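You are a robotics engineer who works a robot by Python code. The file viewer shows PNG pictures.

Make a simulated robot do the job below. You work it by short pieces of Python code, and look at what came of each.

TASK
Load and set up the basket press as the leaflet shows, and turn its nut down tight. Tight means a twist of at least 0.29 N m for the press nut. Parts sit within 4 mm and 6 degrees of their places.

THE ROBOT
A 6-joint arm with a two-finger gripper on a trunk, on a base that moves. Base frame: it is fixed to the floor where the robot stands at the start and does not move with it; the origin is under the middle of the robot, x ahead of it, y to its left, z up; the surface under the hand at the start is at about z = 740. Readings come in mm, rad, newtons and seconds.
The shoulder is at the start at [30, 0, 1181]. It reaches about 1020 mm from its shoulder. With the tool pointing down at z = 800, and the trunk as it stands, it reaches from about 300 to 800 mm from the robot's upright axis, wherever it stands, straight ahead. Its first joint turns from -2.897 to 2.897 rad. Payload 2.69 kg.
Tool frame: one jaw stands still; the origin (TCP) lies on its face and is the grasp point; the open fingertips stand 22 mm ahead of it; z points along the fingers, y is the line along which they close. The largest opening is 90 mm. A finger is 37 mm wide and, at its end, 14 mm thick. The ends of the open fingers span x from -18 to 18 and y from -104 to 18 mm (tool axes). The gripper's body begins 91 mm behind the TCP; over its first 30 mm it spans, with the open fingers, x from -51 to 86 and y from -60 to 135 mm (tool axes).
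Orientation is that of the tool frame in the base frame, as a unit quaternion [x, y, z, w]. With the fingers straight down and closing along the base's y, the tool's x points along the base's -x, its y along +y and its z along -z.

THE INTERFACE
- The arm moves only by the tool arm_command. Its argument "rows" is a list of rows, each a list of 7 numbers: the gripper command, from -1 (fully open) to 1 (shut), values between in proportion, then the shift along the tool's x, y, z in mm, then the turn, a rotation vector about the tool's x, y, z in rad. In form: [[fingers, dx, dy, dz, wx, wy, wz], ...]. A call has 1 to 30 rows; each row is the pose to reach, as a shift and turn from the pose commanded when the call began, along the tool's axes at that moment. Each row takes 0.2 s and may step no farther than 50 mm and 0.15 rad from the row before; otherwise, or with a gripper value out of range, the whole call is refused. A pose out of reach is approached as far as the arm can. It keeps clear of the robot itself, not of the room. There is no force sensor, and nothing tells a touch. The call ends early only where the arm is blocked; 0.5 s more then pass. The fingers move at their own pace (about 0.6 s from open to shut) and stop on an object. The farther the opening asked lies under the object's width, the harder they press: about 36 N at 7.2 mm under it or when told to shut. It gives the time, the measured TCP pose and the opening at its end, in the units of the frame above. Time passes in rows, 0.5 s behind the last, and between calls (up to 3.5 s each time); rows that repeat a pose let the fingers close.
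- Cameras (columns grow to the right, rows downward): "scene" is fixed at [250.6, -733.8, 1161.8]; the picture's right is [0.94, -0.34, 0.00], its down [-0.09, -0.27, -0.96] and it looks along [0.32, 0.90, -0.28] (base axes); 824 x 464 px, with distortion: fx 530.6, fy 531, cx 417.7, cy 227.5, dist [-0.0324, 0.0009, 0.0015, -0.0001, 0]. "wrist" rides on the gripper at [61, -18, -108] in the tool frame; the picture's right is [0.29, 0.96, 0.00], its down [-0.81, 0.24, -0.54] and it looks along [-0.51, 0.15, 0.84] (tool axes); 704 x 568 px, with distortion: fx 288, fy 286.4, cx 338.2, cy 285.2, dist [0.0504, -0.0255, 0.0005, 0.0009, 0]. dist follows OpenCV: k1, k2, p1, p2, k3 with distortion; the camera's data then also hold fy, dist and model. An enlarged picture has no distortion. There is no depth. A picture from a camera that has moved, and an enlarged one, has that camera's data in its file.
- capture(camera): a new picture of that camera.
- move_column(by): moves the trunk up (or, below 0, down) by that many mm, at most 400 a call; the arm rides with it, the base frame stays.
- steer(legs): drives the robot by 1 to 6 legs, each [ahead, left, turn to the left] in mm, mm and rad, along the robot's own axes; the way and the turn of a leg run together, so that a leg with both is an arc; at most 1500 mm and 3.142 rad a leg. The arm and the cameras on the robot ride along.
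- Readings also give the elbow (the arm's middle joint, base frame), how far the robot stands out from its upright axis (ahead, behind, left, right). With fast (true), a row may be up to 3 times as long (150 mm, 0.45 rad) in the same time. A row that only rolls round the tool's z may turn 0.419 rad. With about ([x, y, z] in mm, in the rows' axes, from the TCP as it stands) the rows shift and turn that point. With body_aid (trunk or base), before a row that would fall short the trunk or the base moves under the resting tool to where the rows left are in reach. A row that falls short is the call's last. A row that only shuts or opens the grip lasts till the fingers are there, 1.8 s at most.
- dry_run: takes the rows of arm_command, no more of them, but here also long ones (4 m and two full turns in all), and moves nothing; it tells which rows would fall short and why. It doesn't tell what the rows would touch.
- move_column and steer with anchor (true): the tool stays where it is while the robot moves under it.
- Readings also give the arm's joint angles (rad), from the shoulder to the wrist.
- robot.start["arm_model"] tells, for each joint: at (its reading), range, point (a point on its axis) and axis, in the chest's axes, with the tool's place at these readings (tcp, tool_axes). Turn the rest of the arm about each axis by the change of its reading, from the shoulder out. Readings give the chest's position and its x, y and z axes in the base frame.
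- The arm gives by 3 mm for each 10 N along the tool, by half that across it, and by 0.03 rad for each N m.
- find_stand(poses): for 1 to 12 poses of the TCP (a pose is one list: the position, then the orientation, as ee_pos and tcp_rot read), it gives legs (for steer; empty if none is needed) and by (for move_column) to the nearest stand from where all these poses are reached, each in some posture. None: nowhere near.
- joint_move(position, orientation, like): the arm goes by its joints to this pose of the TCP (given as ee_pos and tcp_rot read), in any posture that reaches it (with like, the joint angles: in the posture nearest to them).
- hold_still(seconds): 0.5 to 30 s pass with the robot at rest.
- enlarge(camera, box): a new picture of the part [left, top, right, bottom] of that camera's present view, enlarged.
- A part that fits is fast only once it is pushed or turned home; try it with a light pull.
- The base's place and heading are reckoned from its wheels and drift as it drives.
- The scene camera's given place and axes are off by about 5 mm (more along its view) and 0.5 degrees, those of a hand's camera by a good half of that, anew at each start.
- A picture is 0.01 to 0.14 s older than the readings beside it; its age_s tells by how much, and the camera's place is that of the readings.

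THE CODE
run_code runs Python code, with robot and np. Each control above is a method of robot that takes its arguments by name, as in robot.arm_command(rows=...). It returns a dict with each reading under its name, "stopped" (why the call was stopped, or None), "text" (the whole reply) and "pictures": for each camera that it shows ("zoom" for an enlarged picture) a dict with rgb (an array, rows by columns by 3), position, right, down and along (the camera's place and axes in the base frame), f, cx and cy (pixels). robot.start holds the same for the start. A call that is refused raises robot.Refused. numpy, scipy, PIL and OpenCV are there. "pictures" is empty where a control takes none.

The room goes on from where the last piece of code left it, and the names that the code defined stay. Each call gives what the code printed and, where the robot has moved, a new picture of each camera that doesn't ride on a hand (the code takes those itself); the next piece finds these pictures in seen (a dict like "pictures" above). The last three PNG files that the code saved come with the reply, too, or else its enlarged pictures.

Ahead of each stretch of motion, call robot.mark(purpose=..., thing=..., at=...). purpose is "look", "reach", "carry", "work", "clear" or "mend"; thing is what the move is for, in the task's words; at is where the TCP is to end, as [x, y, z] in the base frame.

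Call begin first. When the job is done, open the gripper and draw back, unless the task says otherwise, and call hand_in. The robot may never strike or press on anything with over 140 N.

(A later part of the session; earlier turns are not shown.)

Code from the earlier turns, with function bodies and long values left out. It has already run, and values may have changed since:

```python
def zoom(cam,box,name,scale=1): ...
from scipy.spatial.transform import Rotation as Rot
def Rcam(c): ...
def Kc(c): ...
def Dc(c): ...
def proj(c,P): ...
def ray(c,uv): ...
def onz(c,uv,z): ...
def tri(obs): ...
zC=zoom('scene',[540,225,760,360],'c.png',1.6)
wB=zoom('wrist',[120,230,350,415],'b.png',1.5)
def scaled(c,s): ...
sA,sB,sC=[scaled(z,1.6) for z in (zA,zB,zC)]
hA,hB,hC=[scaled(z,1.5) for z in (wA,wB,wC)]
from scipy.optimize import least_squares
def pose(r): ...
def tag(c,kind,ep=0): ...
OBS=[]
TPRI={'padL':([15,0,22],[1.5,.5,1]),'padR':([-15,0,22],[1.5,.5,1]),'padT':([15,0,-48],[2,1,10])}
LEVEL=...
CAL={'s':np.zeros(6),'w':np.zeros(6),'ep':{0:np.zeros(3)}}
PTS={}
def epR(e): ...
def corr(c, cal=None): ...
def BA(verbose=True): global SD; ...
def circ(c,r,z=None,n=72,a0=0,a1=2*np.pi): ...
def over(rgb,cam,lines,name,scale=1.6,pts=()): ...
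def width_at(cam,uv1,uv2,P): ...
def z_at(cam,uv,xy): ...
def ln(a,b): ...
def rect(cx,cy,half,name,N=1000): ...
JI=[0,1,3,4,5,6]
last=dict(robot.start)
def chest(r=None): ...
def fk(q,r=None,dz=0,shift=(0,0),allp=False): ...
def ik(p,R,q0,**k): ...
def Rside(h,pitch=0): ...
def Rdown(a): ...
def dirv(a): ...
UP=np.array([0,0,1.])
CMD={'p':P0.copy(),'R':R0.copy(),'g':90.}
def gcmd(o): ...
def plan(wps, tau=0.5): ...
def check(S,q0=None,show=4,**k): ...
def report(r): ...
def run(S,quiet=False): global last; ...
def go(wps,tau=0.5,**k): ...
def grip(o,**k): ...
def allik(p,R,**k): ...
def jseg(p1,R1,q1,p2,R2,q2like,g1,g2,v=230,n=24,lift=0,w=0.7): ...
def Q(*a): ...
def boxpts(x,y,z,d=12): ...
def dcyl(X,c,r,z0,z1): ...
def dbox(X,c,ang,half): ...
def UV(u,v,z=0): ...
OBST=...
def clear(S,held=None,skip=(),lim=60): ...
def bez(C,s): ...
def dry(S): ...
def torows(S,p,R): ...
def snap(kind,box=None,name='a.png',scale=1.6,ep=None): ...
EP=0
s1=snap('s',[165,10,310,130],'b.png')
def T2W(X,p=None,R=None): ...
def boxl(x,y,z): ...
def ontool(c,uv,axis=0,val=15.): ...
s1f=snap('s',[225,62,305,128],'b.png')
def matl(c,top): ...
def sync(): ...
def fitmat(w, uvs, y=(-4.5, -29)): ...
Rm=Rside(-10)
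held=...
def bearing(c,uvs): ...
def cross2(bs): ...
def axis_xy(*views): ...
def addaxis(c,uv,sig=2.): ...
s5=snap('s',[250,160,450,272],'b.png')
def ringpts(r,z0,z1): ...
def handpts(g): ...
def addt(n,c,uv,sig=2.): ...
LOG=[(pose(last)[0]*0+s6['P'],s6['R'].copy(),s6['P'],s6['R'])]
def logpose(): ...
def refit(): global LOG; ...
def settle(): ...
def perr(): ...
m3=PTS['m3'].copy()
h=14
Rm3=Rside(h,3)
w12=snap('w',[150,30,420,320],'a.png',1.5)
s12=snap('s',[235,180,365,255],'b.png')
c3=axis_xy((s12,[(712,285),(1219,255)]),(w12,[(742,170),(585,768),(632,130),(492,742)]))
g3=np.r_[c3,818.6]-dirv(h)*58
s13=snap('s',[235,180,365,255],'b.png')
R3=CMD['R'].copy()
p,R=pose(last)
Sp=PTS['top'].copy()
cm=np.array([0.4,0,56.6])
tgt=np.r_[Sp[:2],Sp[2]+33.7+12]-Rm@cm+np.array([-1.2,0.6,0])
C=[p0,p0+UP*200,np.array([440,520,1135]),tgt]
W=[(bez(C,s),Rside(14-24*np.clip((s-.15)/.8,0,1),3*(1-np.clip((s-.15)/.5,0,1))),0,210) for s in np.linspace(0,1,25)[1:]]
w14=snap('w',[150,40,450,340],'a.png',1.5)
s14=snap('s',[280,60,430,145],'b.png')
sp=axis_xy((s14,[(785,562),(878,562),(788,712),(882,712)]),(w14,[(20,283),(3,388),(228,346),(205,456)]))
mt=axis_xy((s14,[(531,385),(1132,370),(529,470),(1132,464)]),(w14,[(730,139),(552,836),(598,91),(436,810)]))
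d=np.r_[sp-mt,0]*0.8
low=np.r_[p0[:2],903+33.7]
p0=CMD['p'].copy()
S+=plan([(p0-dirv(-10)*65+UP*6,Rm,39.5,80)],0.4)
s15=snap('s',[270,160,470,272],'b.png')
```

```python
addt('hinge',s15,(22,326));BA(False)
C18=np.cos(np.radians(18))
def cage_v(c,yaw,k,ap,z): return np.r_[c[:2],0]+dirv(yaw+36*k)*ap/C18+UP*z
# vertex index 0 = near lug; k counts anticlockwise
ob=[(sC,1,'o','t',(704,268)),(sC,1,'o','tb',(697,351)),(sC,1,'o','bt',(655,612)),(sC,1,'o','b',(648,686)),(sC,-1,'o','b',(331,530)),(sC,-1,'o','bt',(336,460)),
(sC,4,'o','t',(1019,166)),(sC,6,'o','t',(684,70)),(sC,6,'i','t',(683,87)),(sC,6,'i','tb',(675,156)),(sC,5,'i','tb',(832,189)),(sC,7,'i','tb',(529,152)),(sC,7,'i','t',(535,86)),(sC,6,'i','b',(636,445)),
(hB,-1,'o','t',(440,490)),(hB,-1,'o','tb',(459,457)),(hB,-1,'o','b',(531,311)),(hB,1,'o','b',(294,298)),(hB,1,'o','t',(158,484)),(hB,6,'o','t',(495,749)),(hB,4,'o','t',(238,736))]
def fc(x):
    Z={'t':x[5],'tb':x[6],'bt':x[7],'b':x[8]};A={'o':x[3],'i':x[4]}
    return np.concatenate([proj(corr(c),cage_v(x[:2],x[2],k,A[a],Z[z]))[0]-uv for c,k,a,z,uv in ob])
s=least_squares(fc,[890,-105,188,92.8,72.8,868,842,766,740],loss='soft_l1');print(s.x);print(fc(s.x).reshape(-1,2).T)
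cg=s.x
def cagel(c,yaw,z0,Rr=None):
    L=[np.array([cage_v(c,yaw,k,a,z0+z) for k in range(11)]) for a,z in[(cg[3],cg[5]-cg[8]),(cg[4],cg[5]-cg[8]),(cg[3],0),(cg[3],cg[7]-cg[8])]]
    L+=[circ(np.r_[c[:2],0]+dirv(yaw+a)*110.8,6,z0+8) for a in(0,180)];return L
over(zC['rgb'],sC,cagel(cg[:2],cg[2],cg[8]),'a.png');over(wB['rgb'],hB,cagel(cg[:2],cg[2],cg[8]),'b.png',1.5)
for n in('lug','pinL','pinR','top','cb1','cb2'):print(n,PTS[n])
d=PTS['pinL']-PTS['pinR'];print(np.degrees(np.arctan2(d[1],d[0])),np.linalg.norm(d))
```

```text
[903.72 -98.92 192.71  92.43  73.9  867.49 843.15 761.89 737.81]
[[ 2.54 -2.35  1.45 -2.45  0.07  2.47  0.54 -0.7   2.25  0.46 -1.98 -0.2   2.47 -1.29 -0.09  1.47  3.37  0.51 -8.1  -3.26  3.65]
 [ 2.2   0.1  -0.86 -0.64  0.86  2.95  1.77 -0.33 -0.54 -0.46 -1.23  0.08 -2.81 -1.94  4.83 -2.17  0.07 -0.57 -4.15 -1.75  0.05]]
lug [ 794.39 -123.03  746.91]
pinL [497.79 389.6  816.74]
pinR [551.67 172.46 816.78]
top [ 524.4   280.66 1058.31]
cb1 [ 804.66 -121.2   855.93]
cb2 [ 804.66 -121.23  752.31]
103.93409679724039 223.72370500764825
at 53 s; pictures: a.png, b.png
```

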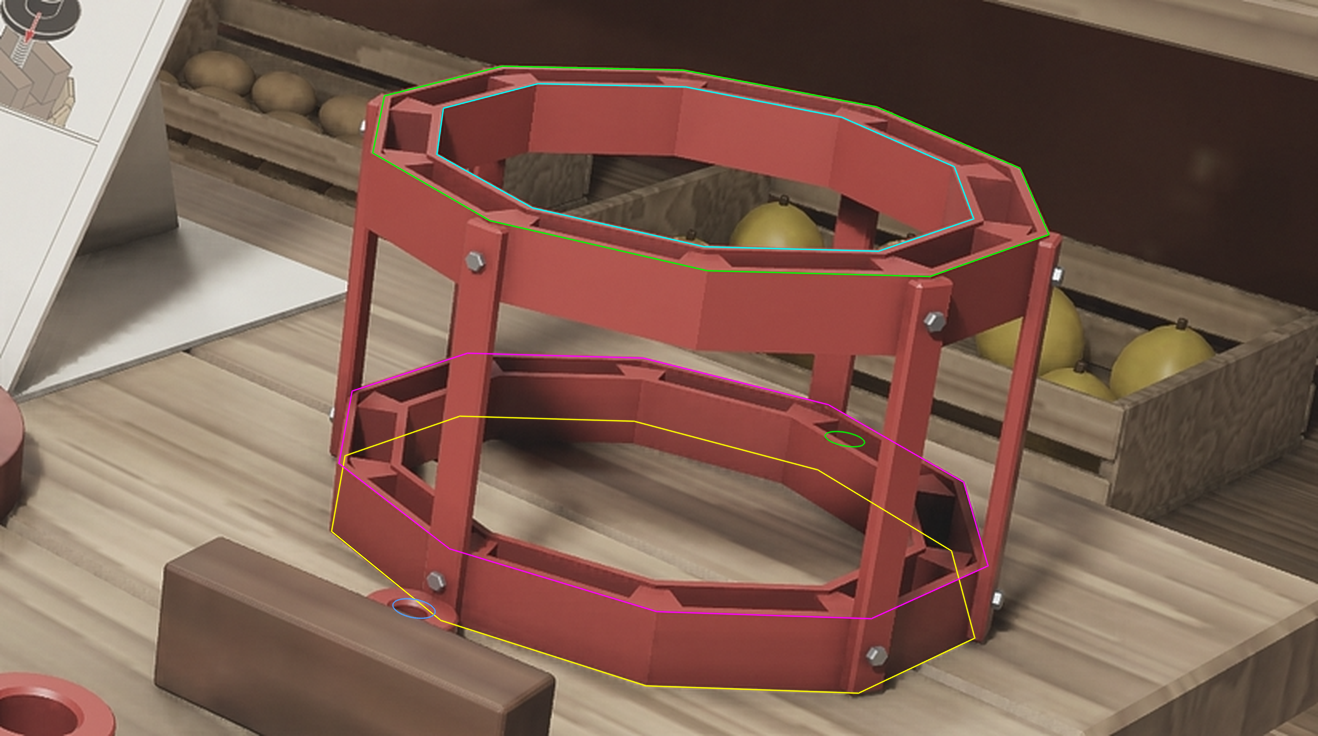

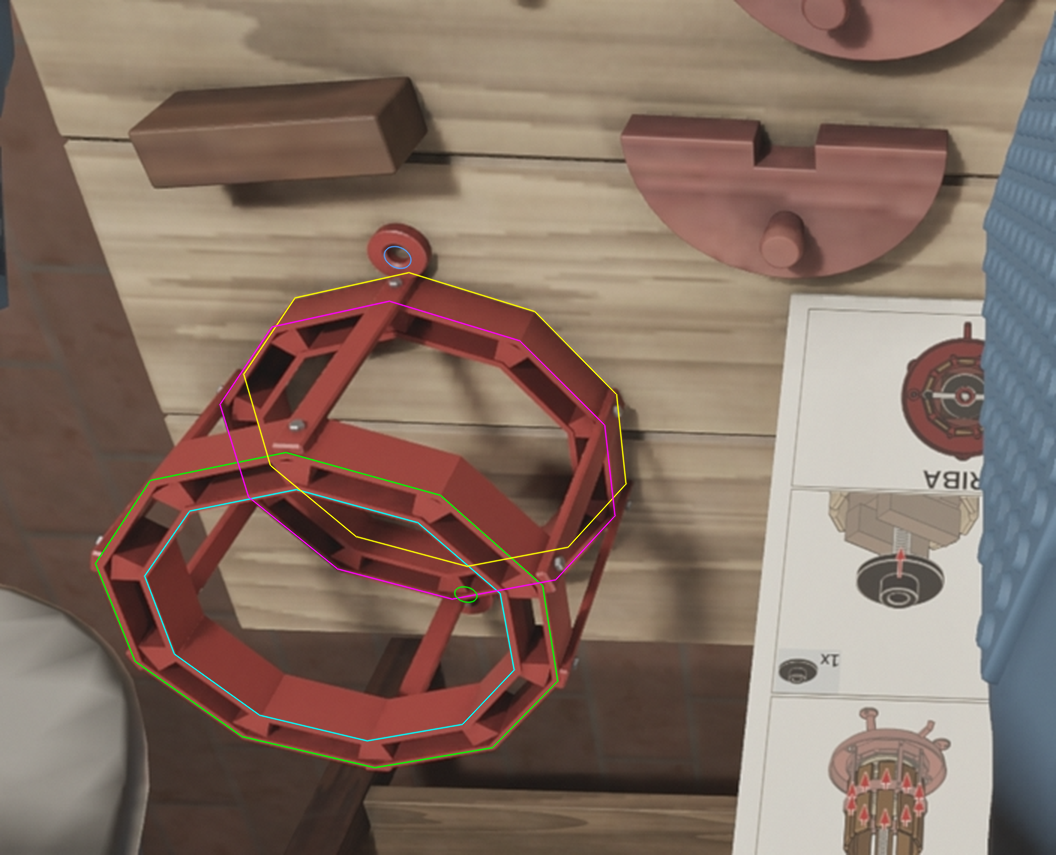

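```python
OBST['cage']=lambda X:dcyl(X,cg[:2],102,738,868)
ang=cg[2]-18;Rc=Rdown(ang);gc=np.r_[cg[:2],0]+dirv(ang)*cg[3]
DRV=np.array([95,10,0.])
hov=gc+dirv(ang)*5-DRV+UP*965
n=30;W=jseg(CMD['p'],CMD['R'],last['joint angles'],hov,Rc,Q(.1,1,1,0,1,-1.6),39.5,42,n=n)
C=[CMD['p'],(350,230,1040),(450,0,1080),(690,-95,1020),hov]
W2=[(bez(C,s),W[i][1],W[i][2],220,0.68) for i,s in enumerate(np.linspace(0,1,n+1)[1:])]
S=plan(W2);q=check(S,show=3);clear(S);dry(S)
```

```text
0 [402. 300. 945.] [-1.19  1.12  2.15 -1.76  1.59 -1.43] err 0.0 elbow [ 172.  357. 1322.] wrist [169. 347. 945.]
3 [392. 263. 978.] [-1.18  1.02  2.12 -1.46  1.54 -1.48] err 0.0 elbow [ 167.  341. 1361.] wrist [183. 377. 986.]
6 [ 400.  205. 1009.] [-1.06  0.9   2.09 -1.23  1.5  -1.51] err 0.0 elbow [ 197.  301. 1403.] wrist [ 243.  382. 1038.]
9 [ 428.  141. 1029.] [-0.85  0.8   2.04 -1.08  1.45 -1.54] err 0.0 elbow [ 239.  242. 1435.] wrist [ 337.  352. 1089.]
12 [ 474.   75. 1038.] [-0.6   0.75  1.92 -0.95  1.39 -1.61] err 0.0 elbow [ 280.  175. 1453.] wrist [ 450.  290. 1137.]
15 [ 533.   13. 1037.] [-0.35  0.76  1.71 -0.79  1.35 -1.7 ] err 0.0 elbow [ 318.  110. 1448.] wrist [ 565.  200. 1179.]
18 [ 597.  -39. 1025.] [-0.15  0.84  1.44 -0.58  1.33 -1.76] err 0.0 elbow [ 353.   53. 1423.] wrist [ 660.   99. 1209.]
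21 [ 656.  -75. 1005.] [-0.    0.94  1.19 -0.34  1.3  -1.76] err 0.0 elbow [ 380.    3. 1388.] wrist [ 717.    3. 1222.]
24 [699. -95. 980.] [ 0.1   0.99  1.12 -0.12  1.15 -1.68] err 0.0 elbow [ 387.  -35. 1372.] wrist [ 728.  -71. 1215.]
27 [ 712. -100.  965.] [ 0.15  0.97  1.19  0.    0.98 -1.63] err 0.0 elbow [ 382.  -50. 1378.] wrist [ 712. -100. 1203.]
rows 28 worst 0.0 max joint step 0.11
{'spindle': (24.4, 10), 'tray': (48.8, 0), 'stack': (36.9, 0)}
every row is in reach
at 53 s; pictures: scene
```

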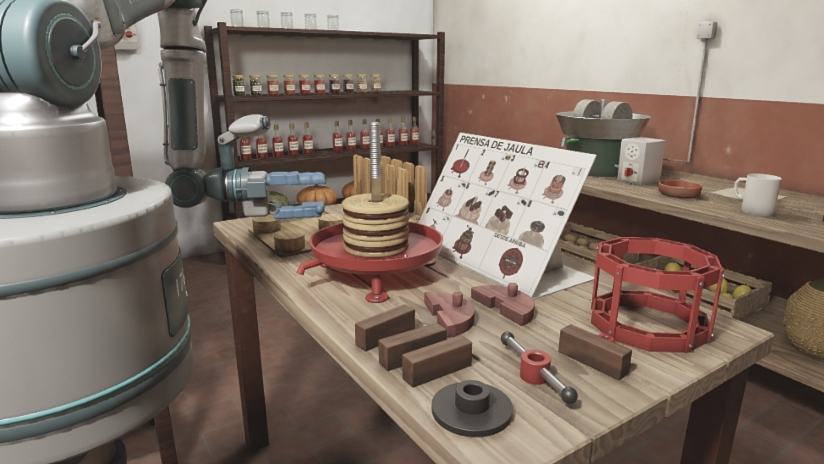

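```python
C=[CMD['p'],(335,230,1080),(440,0,1170),(690,-95,1050),hov]
W2=[(bez(C,s),W[i][1],W[i][2],220,0.68) for i,s in enumerate(np.linspace(0,1,n+1)[1:])]
S=plan(W2);q=check(S,show=0);clear(S,lim=100)
robot.mark(purpose='reach',thing='cage',at=list(map(float,gc+UP*867)))
r=run(S);settle()
w16=snap('w',None,'a.png',1.6)
s16=snap('s',[470,60,760,300],'b.png')
```

```text
rows 28 worst 0.0 max joint step 0.11
{'spindle': (56.8, 9), 'tray': (50.0, 0), 'stack': (37.3, 0), 'cage': (85.5, 27)}
t 60.2 pos [ 711.5 -100.5  964.3] err [-0.21 -0.56 -0.7 ] rot err deg [-0.17 -0.15  0.19] grip 41.7 q [ 0.14  0.95  1.22 -0.    0.96 -1.62] stopped None
refit [ 0.01 -0.   -0.  ] [-0.02 -0.06 -0.07] now err [-0.18 -0.5  -0.61] [-0.17 -0.15  0.19]
at 60 s; pictures: scene, a.png, b.png
```

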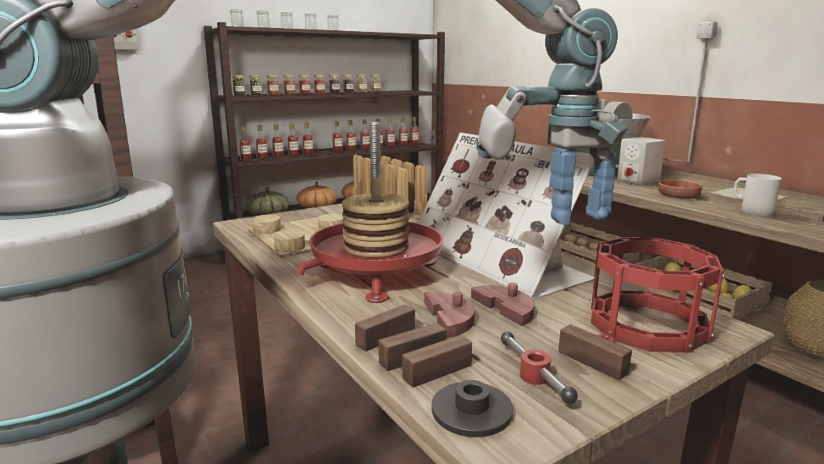

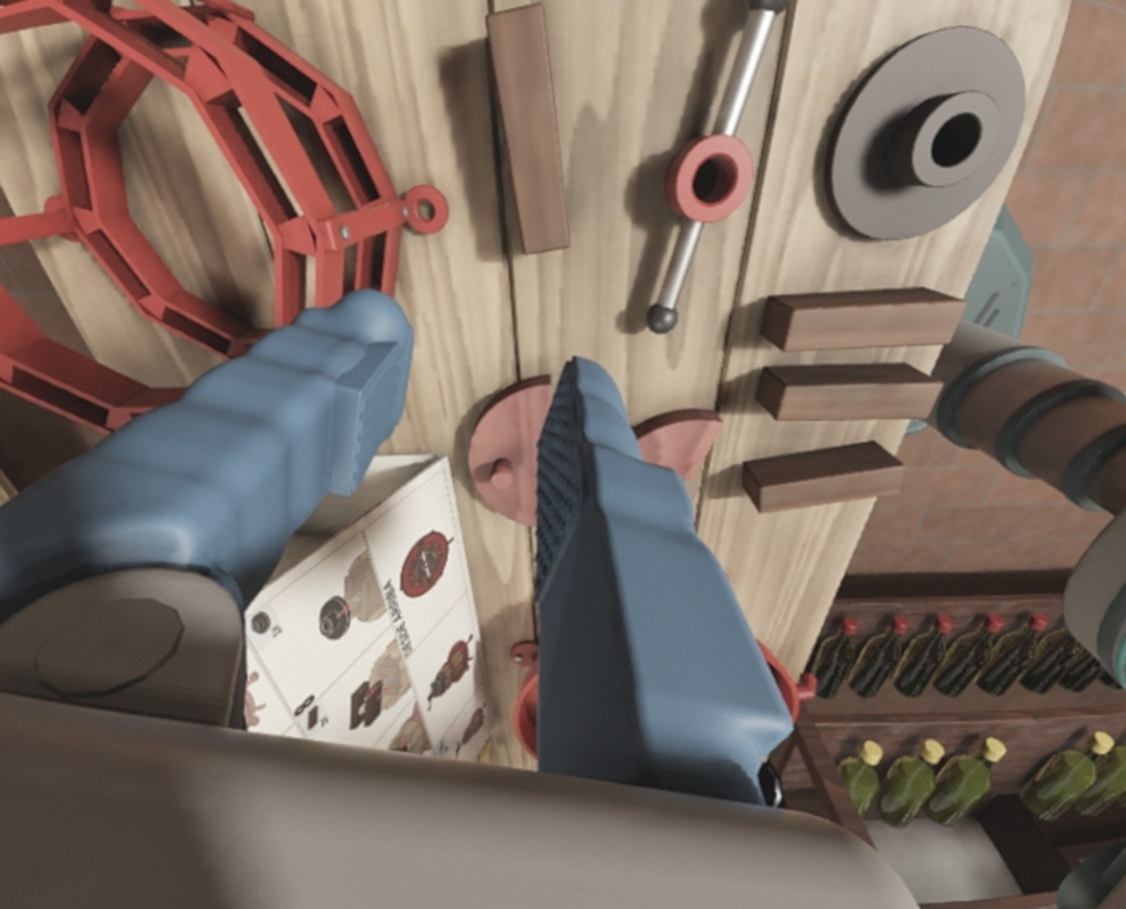

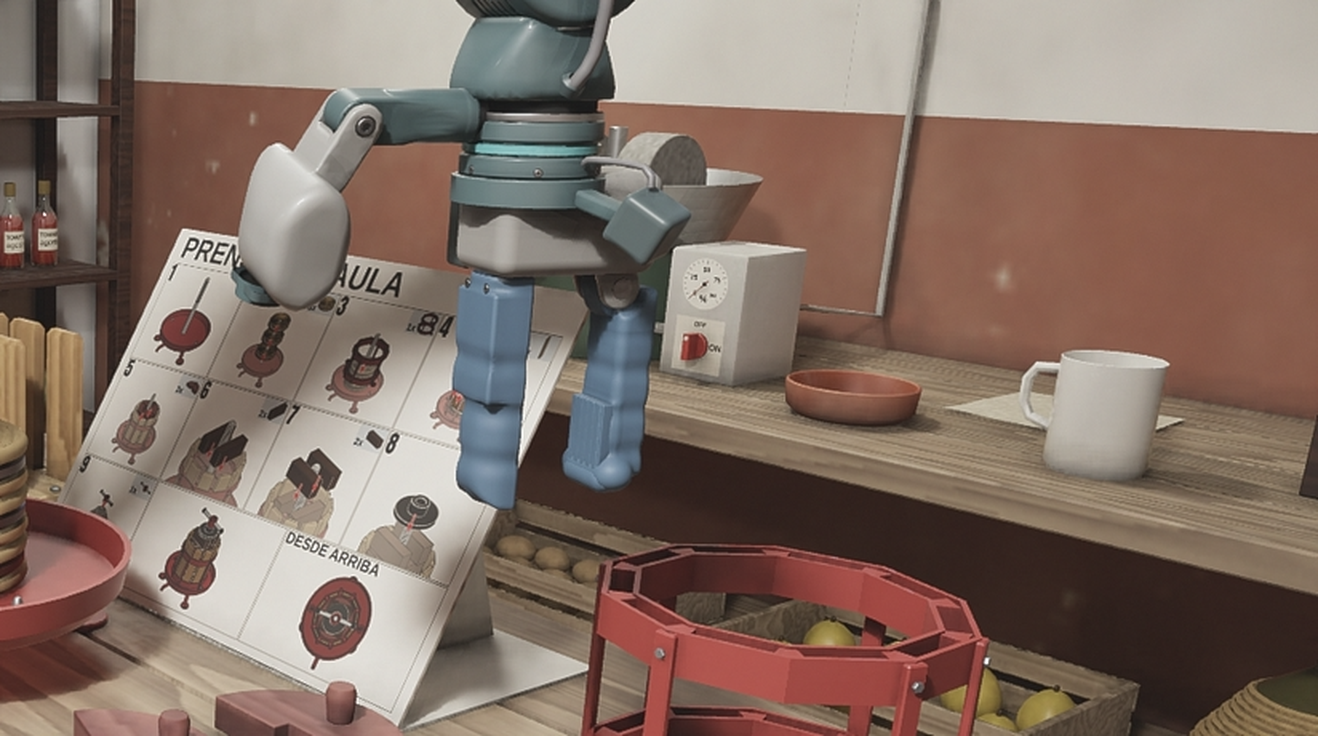

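```python
w16a=snap('w',[400,0,660,330],'a.png',1.6)
w16b=snap('w',[170,0,460,240],'b.png',1.6)
s16=snap('s',[500,85,640,230],'c.png')
```

```text
at 60 s; pictures: a.png, b.png, c.png
```

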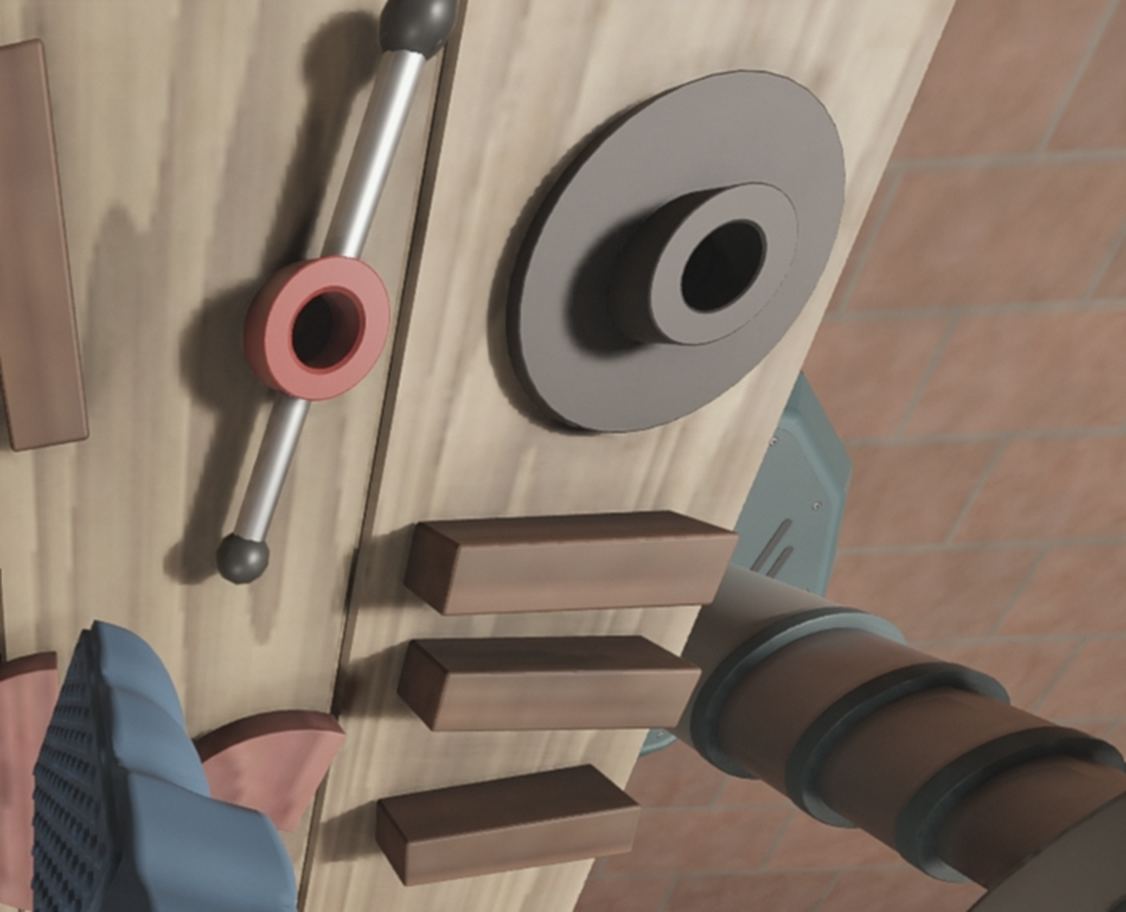

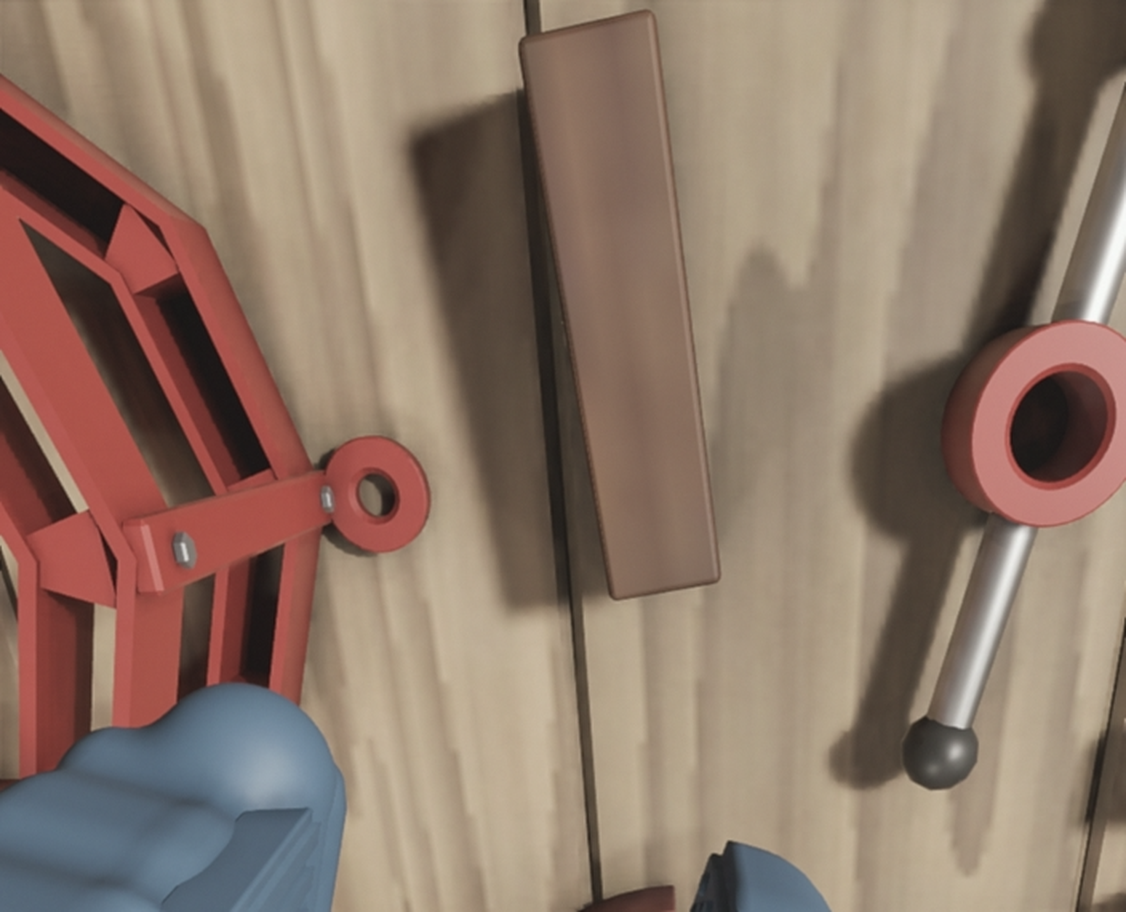

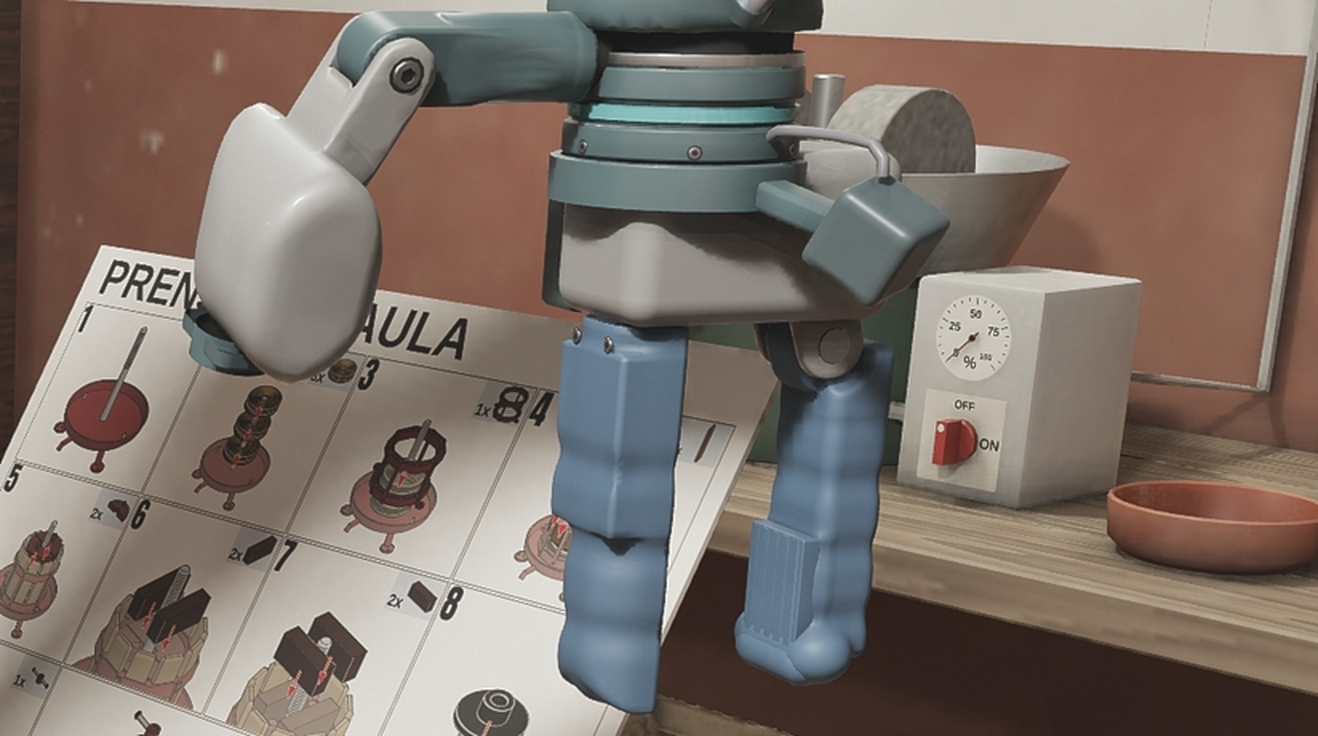

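```python
def addo(c,d,sig=2.):
    for n,uv in d.items():
        if n in PTS: print(n,(proj(corr(c),PTS[n])[0]-uv).round(1),end='; ')
        OBS.append((n,c,uv,sig))
    print()
addo(w16a,{'C3':(460,546),'C2':(738,533),'C1':(712,604),'C4':(445,613),'B3':(447,672),'B2':(700,670),'B1':(676,727),'B4':(434,730),'A3':(409,843),'A2':(640,805),'A1':(630,853),'A4':(407,885),'nut':(326,328),'ball':(243,558),'hub':(724,264),'L1b':(345,735)},3)
addo(w16b,{'lug':(379,494),'cb1':(183,549),'cb2':(327,498),'D1':(519,40),'D2':(653,9),'D3':(720,580),'D4':(613,600)},3)
addo(hB,{'D2':(130,133),'D3':(378,116),'D4':(391,172),'D1':(155,187)})
addo(sC,{'D3':(164,566),'D4':(219,537),'D1':(555,678),'D2':(503,712)})
LEVEL[0]+=['D1','D2','D3','D4']
TPRI['fs1']=([8,22,-83],[4,4,4]);TPRI['fs2']=([-8,22,-83],[4,4,4]);TPRI['hingeP']=([15,-48,-83],[4,2,2])
s1f['P'],s1f['R']=s1['P'],s1['R']
for c,a,b in[(s16,(608,346),(577,334)),(s1f,(331,83),(276,154)),(s12,(275,202),(298,216)),(s13,(441,194),(466,209)),(s5,(375,236),(373,250))]: addt('fs1',c,a);addt('fs2',c,b)
addt('hingeP',s16,(834,347));addt('hingeP',s1f,(638,203));addt('padL',s16,(654,711),3);addt('hinge',s12,(320,488))
BA()
for n in['top','Cb','lug','cb1','cb2','C1','D1','nut','hub','fs1','fs2','hinge','hingeP','padL','padR']: print(n,PTS[n],SD[n])
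```

```text
C3 [-0.5  0.1]; C2 [1.4 1.1]; C1 [-1.7 -0.2]; C4 [-2.2  1.3]; B3 [1.  1.7]; B2 [ 1.7 -1. ]; B1 [-0.2  0.1]; B4 [-2.6 -0.5]; A3 [-1.3 -0.7]; A2 [0.9 0.1]; A1 [-1.6  0.4]; A4 [-2.2  0.1]; nut [1.3 3.1]; ball [ 0.  -1.2]; hub [-1.8  3.2]; L1b [ 0.2 -0.5]; 
lug [-3.7  3.6]; cb1 [4.8 0. ]; cb2 [3.3 0.2]; 


scene [ 0.51 -0.06  0.19] [ 0.74  1.02 -8.76] sd [0.05 0.04 0.03] [0.69 0.8  0.68]
wrist [-0.03  0.1  -0.01] [-1.82  1.85 -1.5 ] sd [0.06 0.05 0.04] [0.48 0.52 0.49]
rms 0.5196880087695436 0.9336677473816097
  big hinge s (212, 569) [5.99 1.83]
top [ 524.41  280.47 1058.32] [0.38 0.49 0.54]
Cb [ 451.17 -115.7   739.24] [0.41 0.48 0.67]
lug [ 793.43 -123.57  747.58] [0.69 0.64 0.89]
cb1 [ 804.75 -120.94  856.07] [0.48 0.48 0.58]
cb2 [ 804.74 -120.99  752.55] [0.5  0.5  0.65]
C1 [ 451.07 -115.61  777.85] [0.38 0.44 0.43]
D1 [ 765.04 -213.31  777.7 ] [0.5  0.47 0.45]
nut [ 631.71 -172.77  770.22] [0.46 0.5  0.59]
hub [ 512.95 -215.16  770.33] [0.43 0.45 0.55]
fs1 [  9.77  20.83 -84.25] [0.5  0.41 0.39]
fs2 [ -8.5   20.83 -84.52] [0.52 0.41 0.39]
hinge [-13.55 -47.99 -82.59] [1.12 0.42 0.3 ]
hingeP [ 13.19 -48.7  -81.76] [0.56 0.56 0.57]
padL [15.33 -0.05 21.76] [0.32 0.39 0.4 ]
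padR [-15.17  -0.08  21.74] [0.33 0.35 0.34]
at 60 s; pictures: none, as the robot has not moved
```

```python
def toW(p,R,ep=None):
    E,t=epR(CAL['ep'][EP if ep is None else ep]);return E@p+t,E@R
def wpose(): return toW(*pose(last))
def T2W(X,p=None,R=None):
    if p is None: p,R=wpose()
    return p+np.atleast_2d(np.array(X,float))@R.T
def perr(): return wpose()[0]-CMD['p']
def report(r):
    p,R=toW(*pose(r));print('t',r['time'],'pos',p,'err',p-CMD['p'],'rot err deg',np.degrees(Rot.from_matrix(R@CMD['R'].T).as_rotvec()),'grip',r['grip_width'],'q',np.array(r['joint angles'])[JI],'stopped',r['stopped'])
def refit(show=False):
    global LOG
    LOG=LOG[-14:]
    c=np.mean([l[0] for l in LOG],0);M=[toW(l[2],l[3]) for l in LOG]
    def f(x):
        G=Rot.from_rotvec(x[:3]).as_matrix()
        return np.concatenate([np.r_[(G@(l[0]-c)+c+x[3:]-m[0])/1.2,Rot.from_matrix(G@l[1]@m[1].T).as_rotvec()/0.004] for l,m in zip(LOG,M)])
    x=least_squares(f,np.zeros(6),loss='soft_l1').x;G=Rot.from_rotvec(x[:3]).as_matrix()
    LOG=[(G@(l[0]-c)+c+x[3:],G@l[1],l[2],l[3]) for l in LOG]
    CMD['p']=G@(CMD['p']-c)+c+x[3:];CMD['R']=G@CMD['R']
    if show:
        p,R=wpose();print('refit',np.degrees(x[:3]),x[3:],'now err',p-CMD['p'],np.degrees(Rot.from_matrix(R@CMD['R'].T).as_rotvec()))
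def drive(legs):
    global last,EP,LOG
    a=np.array(last['robot x, y, heading']);r=robot.steer(legs=legs);last=r;b=np.array(r['robot x, y, heading']);print(r['text'])
    E,_=epR([0,0,b[2]-a[2]]);mv=lambda p:E@(p-[a[0],a[1],0])+[b[0],b[1],0]
    LOG=[(mv(l[0]),E@l[1],mv(l[2]),E@l[3]) for l in LOG[-6:]];CMD['p']=mv(CMD['p']);CMD['R']=E@CMD['R']
    CAL['ep'][EP+1]=CAL['ep'][EP].copy();EP+=1
    report(r);return r
r=drive([[95,10,0]])
w17=snap('w',None,'a.png',1.6)
s17=snap('s',[560,110,700,255],'c.png')
w17b=snap('w',[230,20,600,320],'b.png',1.6)
```

```text
time: 61.7
ee_pos: [808.3, -90.3, 964.1]
tcp_rot: [-0.675, 0.738, -0.001, 0.0]
grip_width: 41.7
joint angles: [0.145, 0.951, 0.0, 1.22, -0.002, 0.965, -1.623]
elbow: [475.1, -43.3, 1387.8]
trunk travel left (down, up): [-250.0, 290.0]
robot x, y, heading: [95.3, 11.5, -0.003]
stands out: [774.0, 270.0, 270.0, 270.0]
chest position: [100.8, 8.8, 1180.2]
chest axes: [[1.0, -0.0004, -0.0044], [0.0004, 1.0, 0.0005], [0.0044, -0.0005, 1.0]]
t 61.7 pos [808.3 -90.3 964.1] err [ 0.92  0.13 -0.81] rot err deg [-0.09 -0.07  0.3 ] grip 41.7 q [ 0.14  0.95  1.22 -0.    0.96 -1.62] stopped None
at 62 s; pictures: scene, a.png, c.png, b.png
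```

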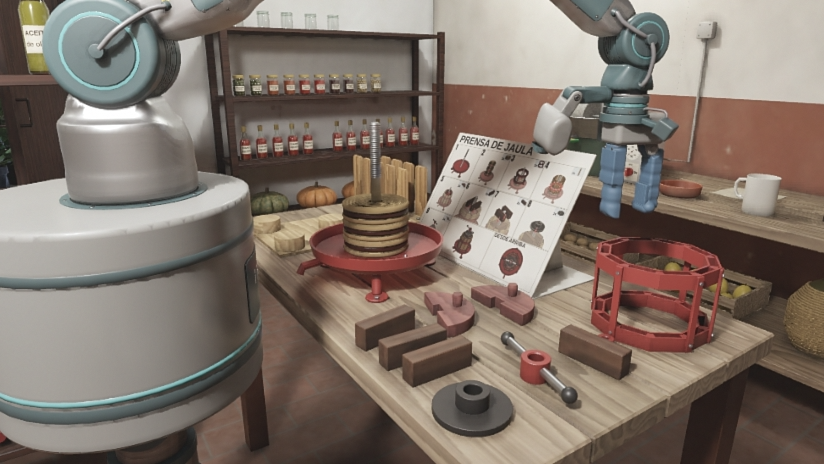

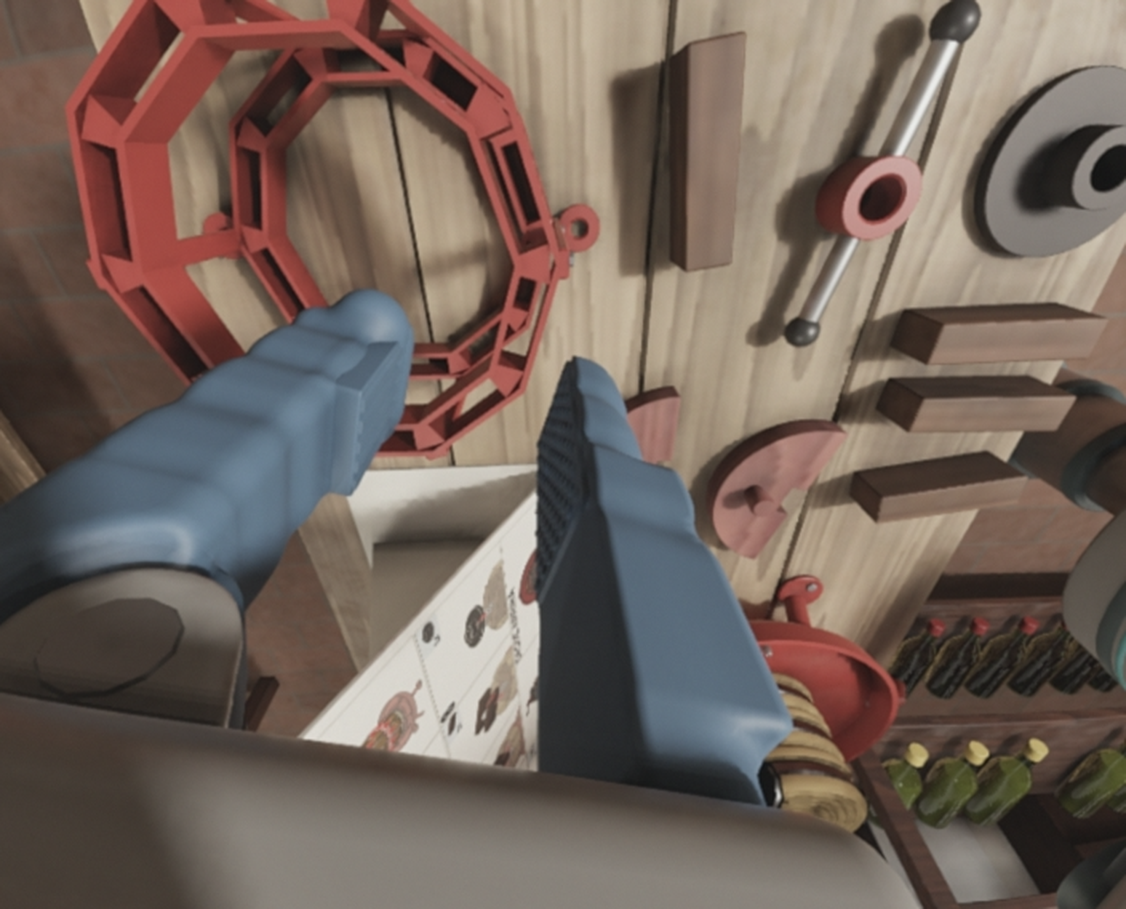

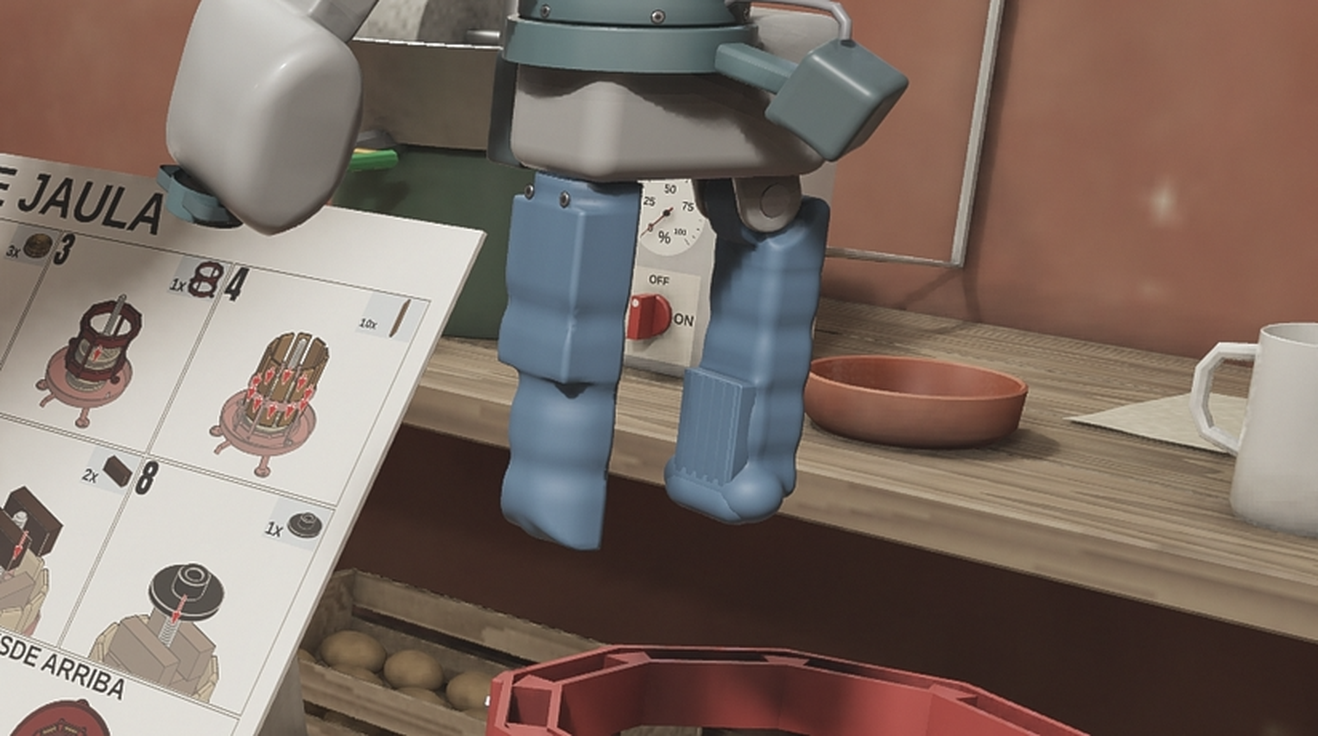

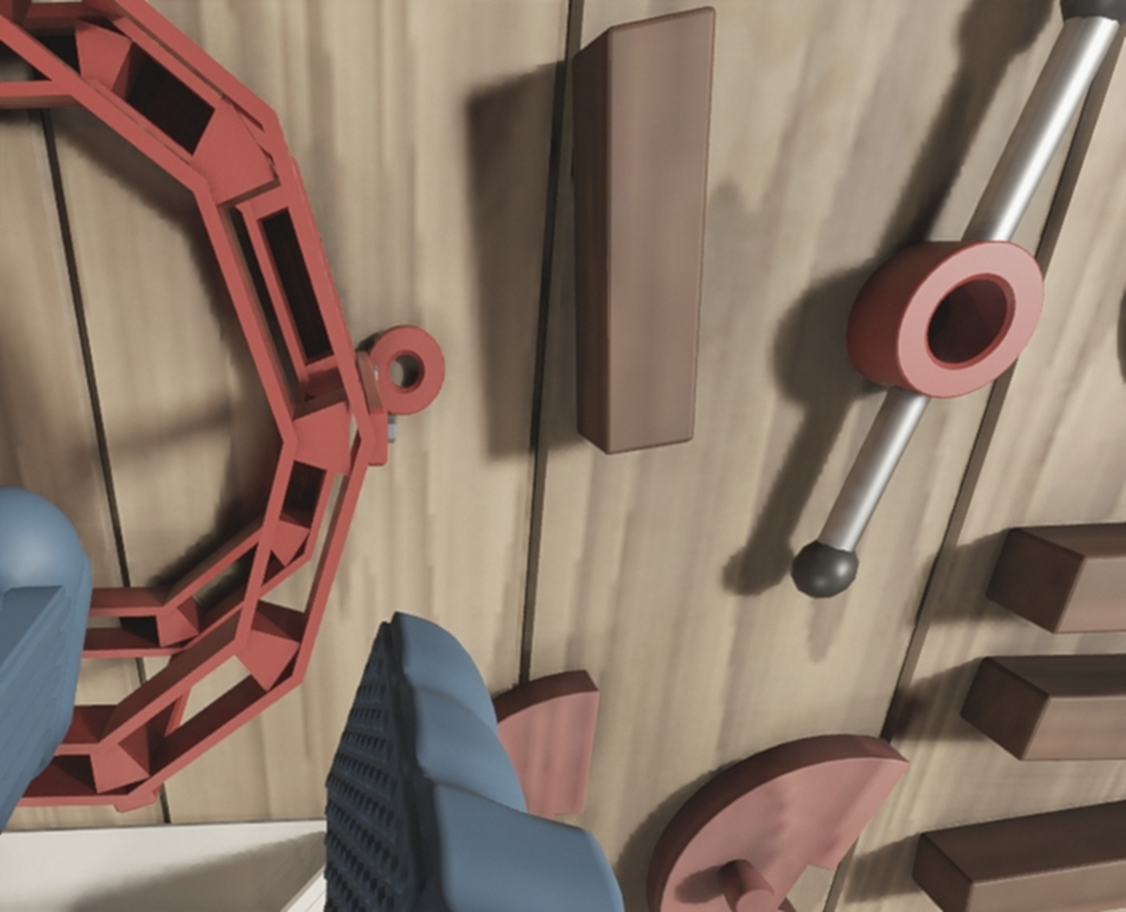

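```python
addo(w17b,{'lug':(407,370),'D1':(609,28),'D2':(715,6),'D3':(693,440),'D4':(609,454),'nut':(971,319),'ball':(825,569),'C3':(1087,558),'C4':(1056,632),'B3':(1050,697),'B4':(1025,759),'A3':(972,884),'L1b':(908,763),'L2b':(599,688)},3)
addo(w17,{'C2':(1107,317),'B2':(1075,397),'bolt':(812,586),'pinR':(768,652)},2)
addt('fs1',s17,(565,199));addt('fs2',s17,(529,191));addt('hingeP',s17,(773,201))
BA()
ob2=[o for o in ob if o[0] is sC]+[(w17b,-1,'o','t',(304,683)),(w17b,-1,'i','t',(235,644)),(w17b,0,'i','t',(283,442)),(w17b,1,'i','t',(195,188)),(w17b,1,'o','t',(276,113)),(w17b,2,'i','t',(73,93)),(w17b,-2,'i','t',(98,742)),
(w17,4,'o','t',(67,108)),(w17,4,'i','t',(128,140)),(w17,3,'i','t',(192,37)),(w17,5,'i','t',(143,275)),(w16b,1,'o','b',(206,229)),(w16b,0,'i','t',(22,566))]
ob=ob2
s=least_squares(fc,cg,loss='soft_l1',f_scale=2);print(s.x);print(fc(s.x).reshape(-1,2).T);cg=s.x
over(w17b['img'],w17b,cagel(cg[:2],cg[2],cg[8]),'b.png',1)
```

```text
lug [-2.1  1.7]; D1 [-3.9  0.3]; D2 [-3.3 -0.5]; D3 [-3.1  0.3]; D4 [-3.2 -1.5]; nut [-2.5  1.9]; ball [-0.7 -0.8]; C3 [-2.6 -0.5]; C4 [-2.3  0.1]; B3 [-2.   0.6]; B4 [-5.4  0.1]; A3 [ 0.1 -0.5]; L1b [0.3 0.7]; L2b [-2.4  2.8]; 
C2 [2.1 1.7]; B2 [ 1.4 -0.1]; bolt [0.4 2.4]; pinR [1.6 4.3]; 
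scene [ 0.51 -0.07  0.19] [ 0.67  1.06 -8.91] sd [0.05 0.04 0.03] [0.67 0.79 0.66]
wrist [-0.01  0.08 -0.02] [-2.03  1.75 -1.74] sd [0.05 0.05 0.04] [0.45 0.5  0.46]
ep 1 [ 0.55 -0.7 ] 0.07841982471677614 [0.35 1.28] 0.10530137319318349
rms 0.5261513223525905 0.8983259658224473
  big hinge s (212, 569) [6.02 1.87]
[903.55 -98.17 192.72  92.7   73.53 867.46 843.14 762.14 737.91]
[[   0.95   -3.93   -0.01   -3.99   -2.38    0.05   -0.25   -2.39    0.63   -1.15   -4.37   -1.09    1.58   -2.86   -2.66   -1.41    0.54   -0.36   -0.35
  -114.24   -1.19   -0.58   -3.2     6.81   -0.03    3.6     0.47]
 [   2.01   -0.09   -1.65   -0.9     0.34    1.96    1.65   -0.53   -0.2    -0.14   -1.09    0.37   -2.51   -1.73   -1.57   -5.24   -0.03    4.55   -0.52
   -88.49   -0.06   -3.12    0.98   -0.08   -2.5     2.19   -1.7 ]]
at 62 s; pictures: b.png
```

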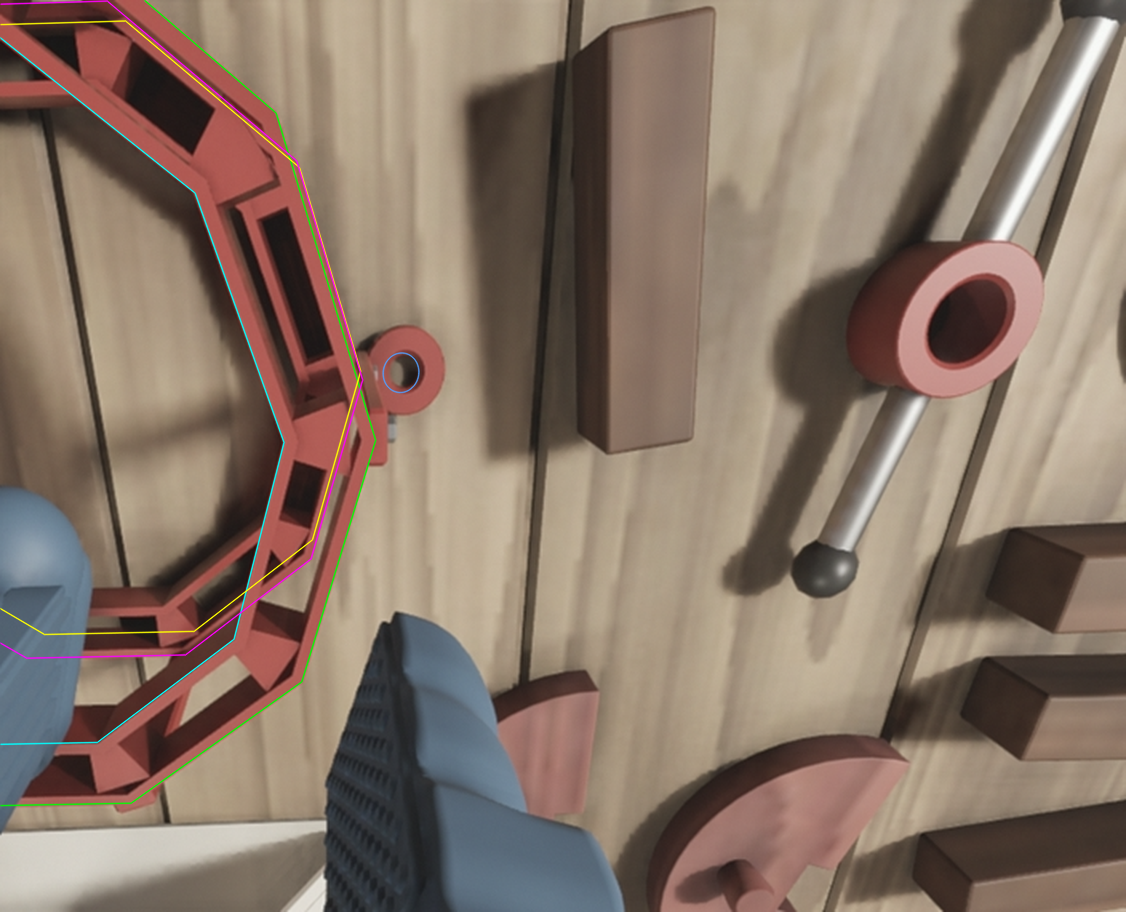

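```python
logpose();refit(True)
ang=cg[2]-18;Rc=Rdown(ang);gc=np.r_[cg[:2],0]+dirv(ang)*cg[3]
S=plan([(gc+dirv(ang)*5+UP*905,Rc,34,140),(gc+dirv(ang)*4+UP*872,Rc,32,70),(gc+dirv(ang)*0.3+UP*867,Rc,28,25)],0.4)
check(S,show=0,shift=(0,0));r=run(S);settle()
print('facet in tool',wpose()[1].T@(gc+UP*867.5-wpose()[0]))
s18=snap('s',[570,200,740,360],'c.png')
w18=snap('w',None,'a.png',1.6)
```

```text
refit [ 0.01 -0.1   0.03] [ 0.48  0.21 -0.31] now err [ 0.96  0.23 -0.77] [-0.1   0.03  0.35]
rows 8 worst 0.0 max joint step 0.04
t 63.5 pos [810.18 -89.39 865.3 ] err [-0.76  0.23 -1.7 ] rot err deg [0.   0.   0.17] grip 28.6 q [ 0.14  1.11  1.19 -0.    0.84 -1.62] stopped None
facet in tool [ 0.16 -1.08 -2.2 ]
at 63 s; pictures: scene, c.png, a.png
```

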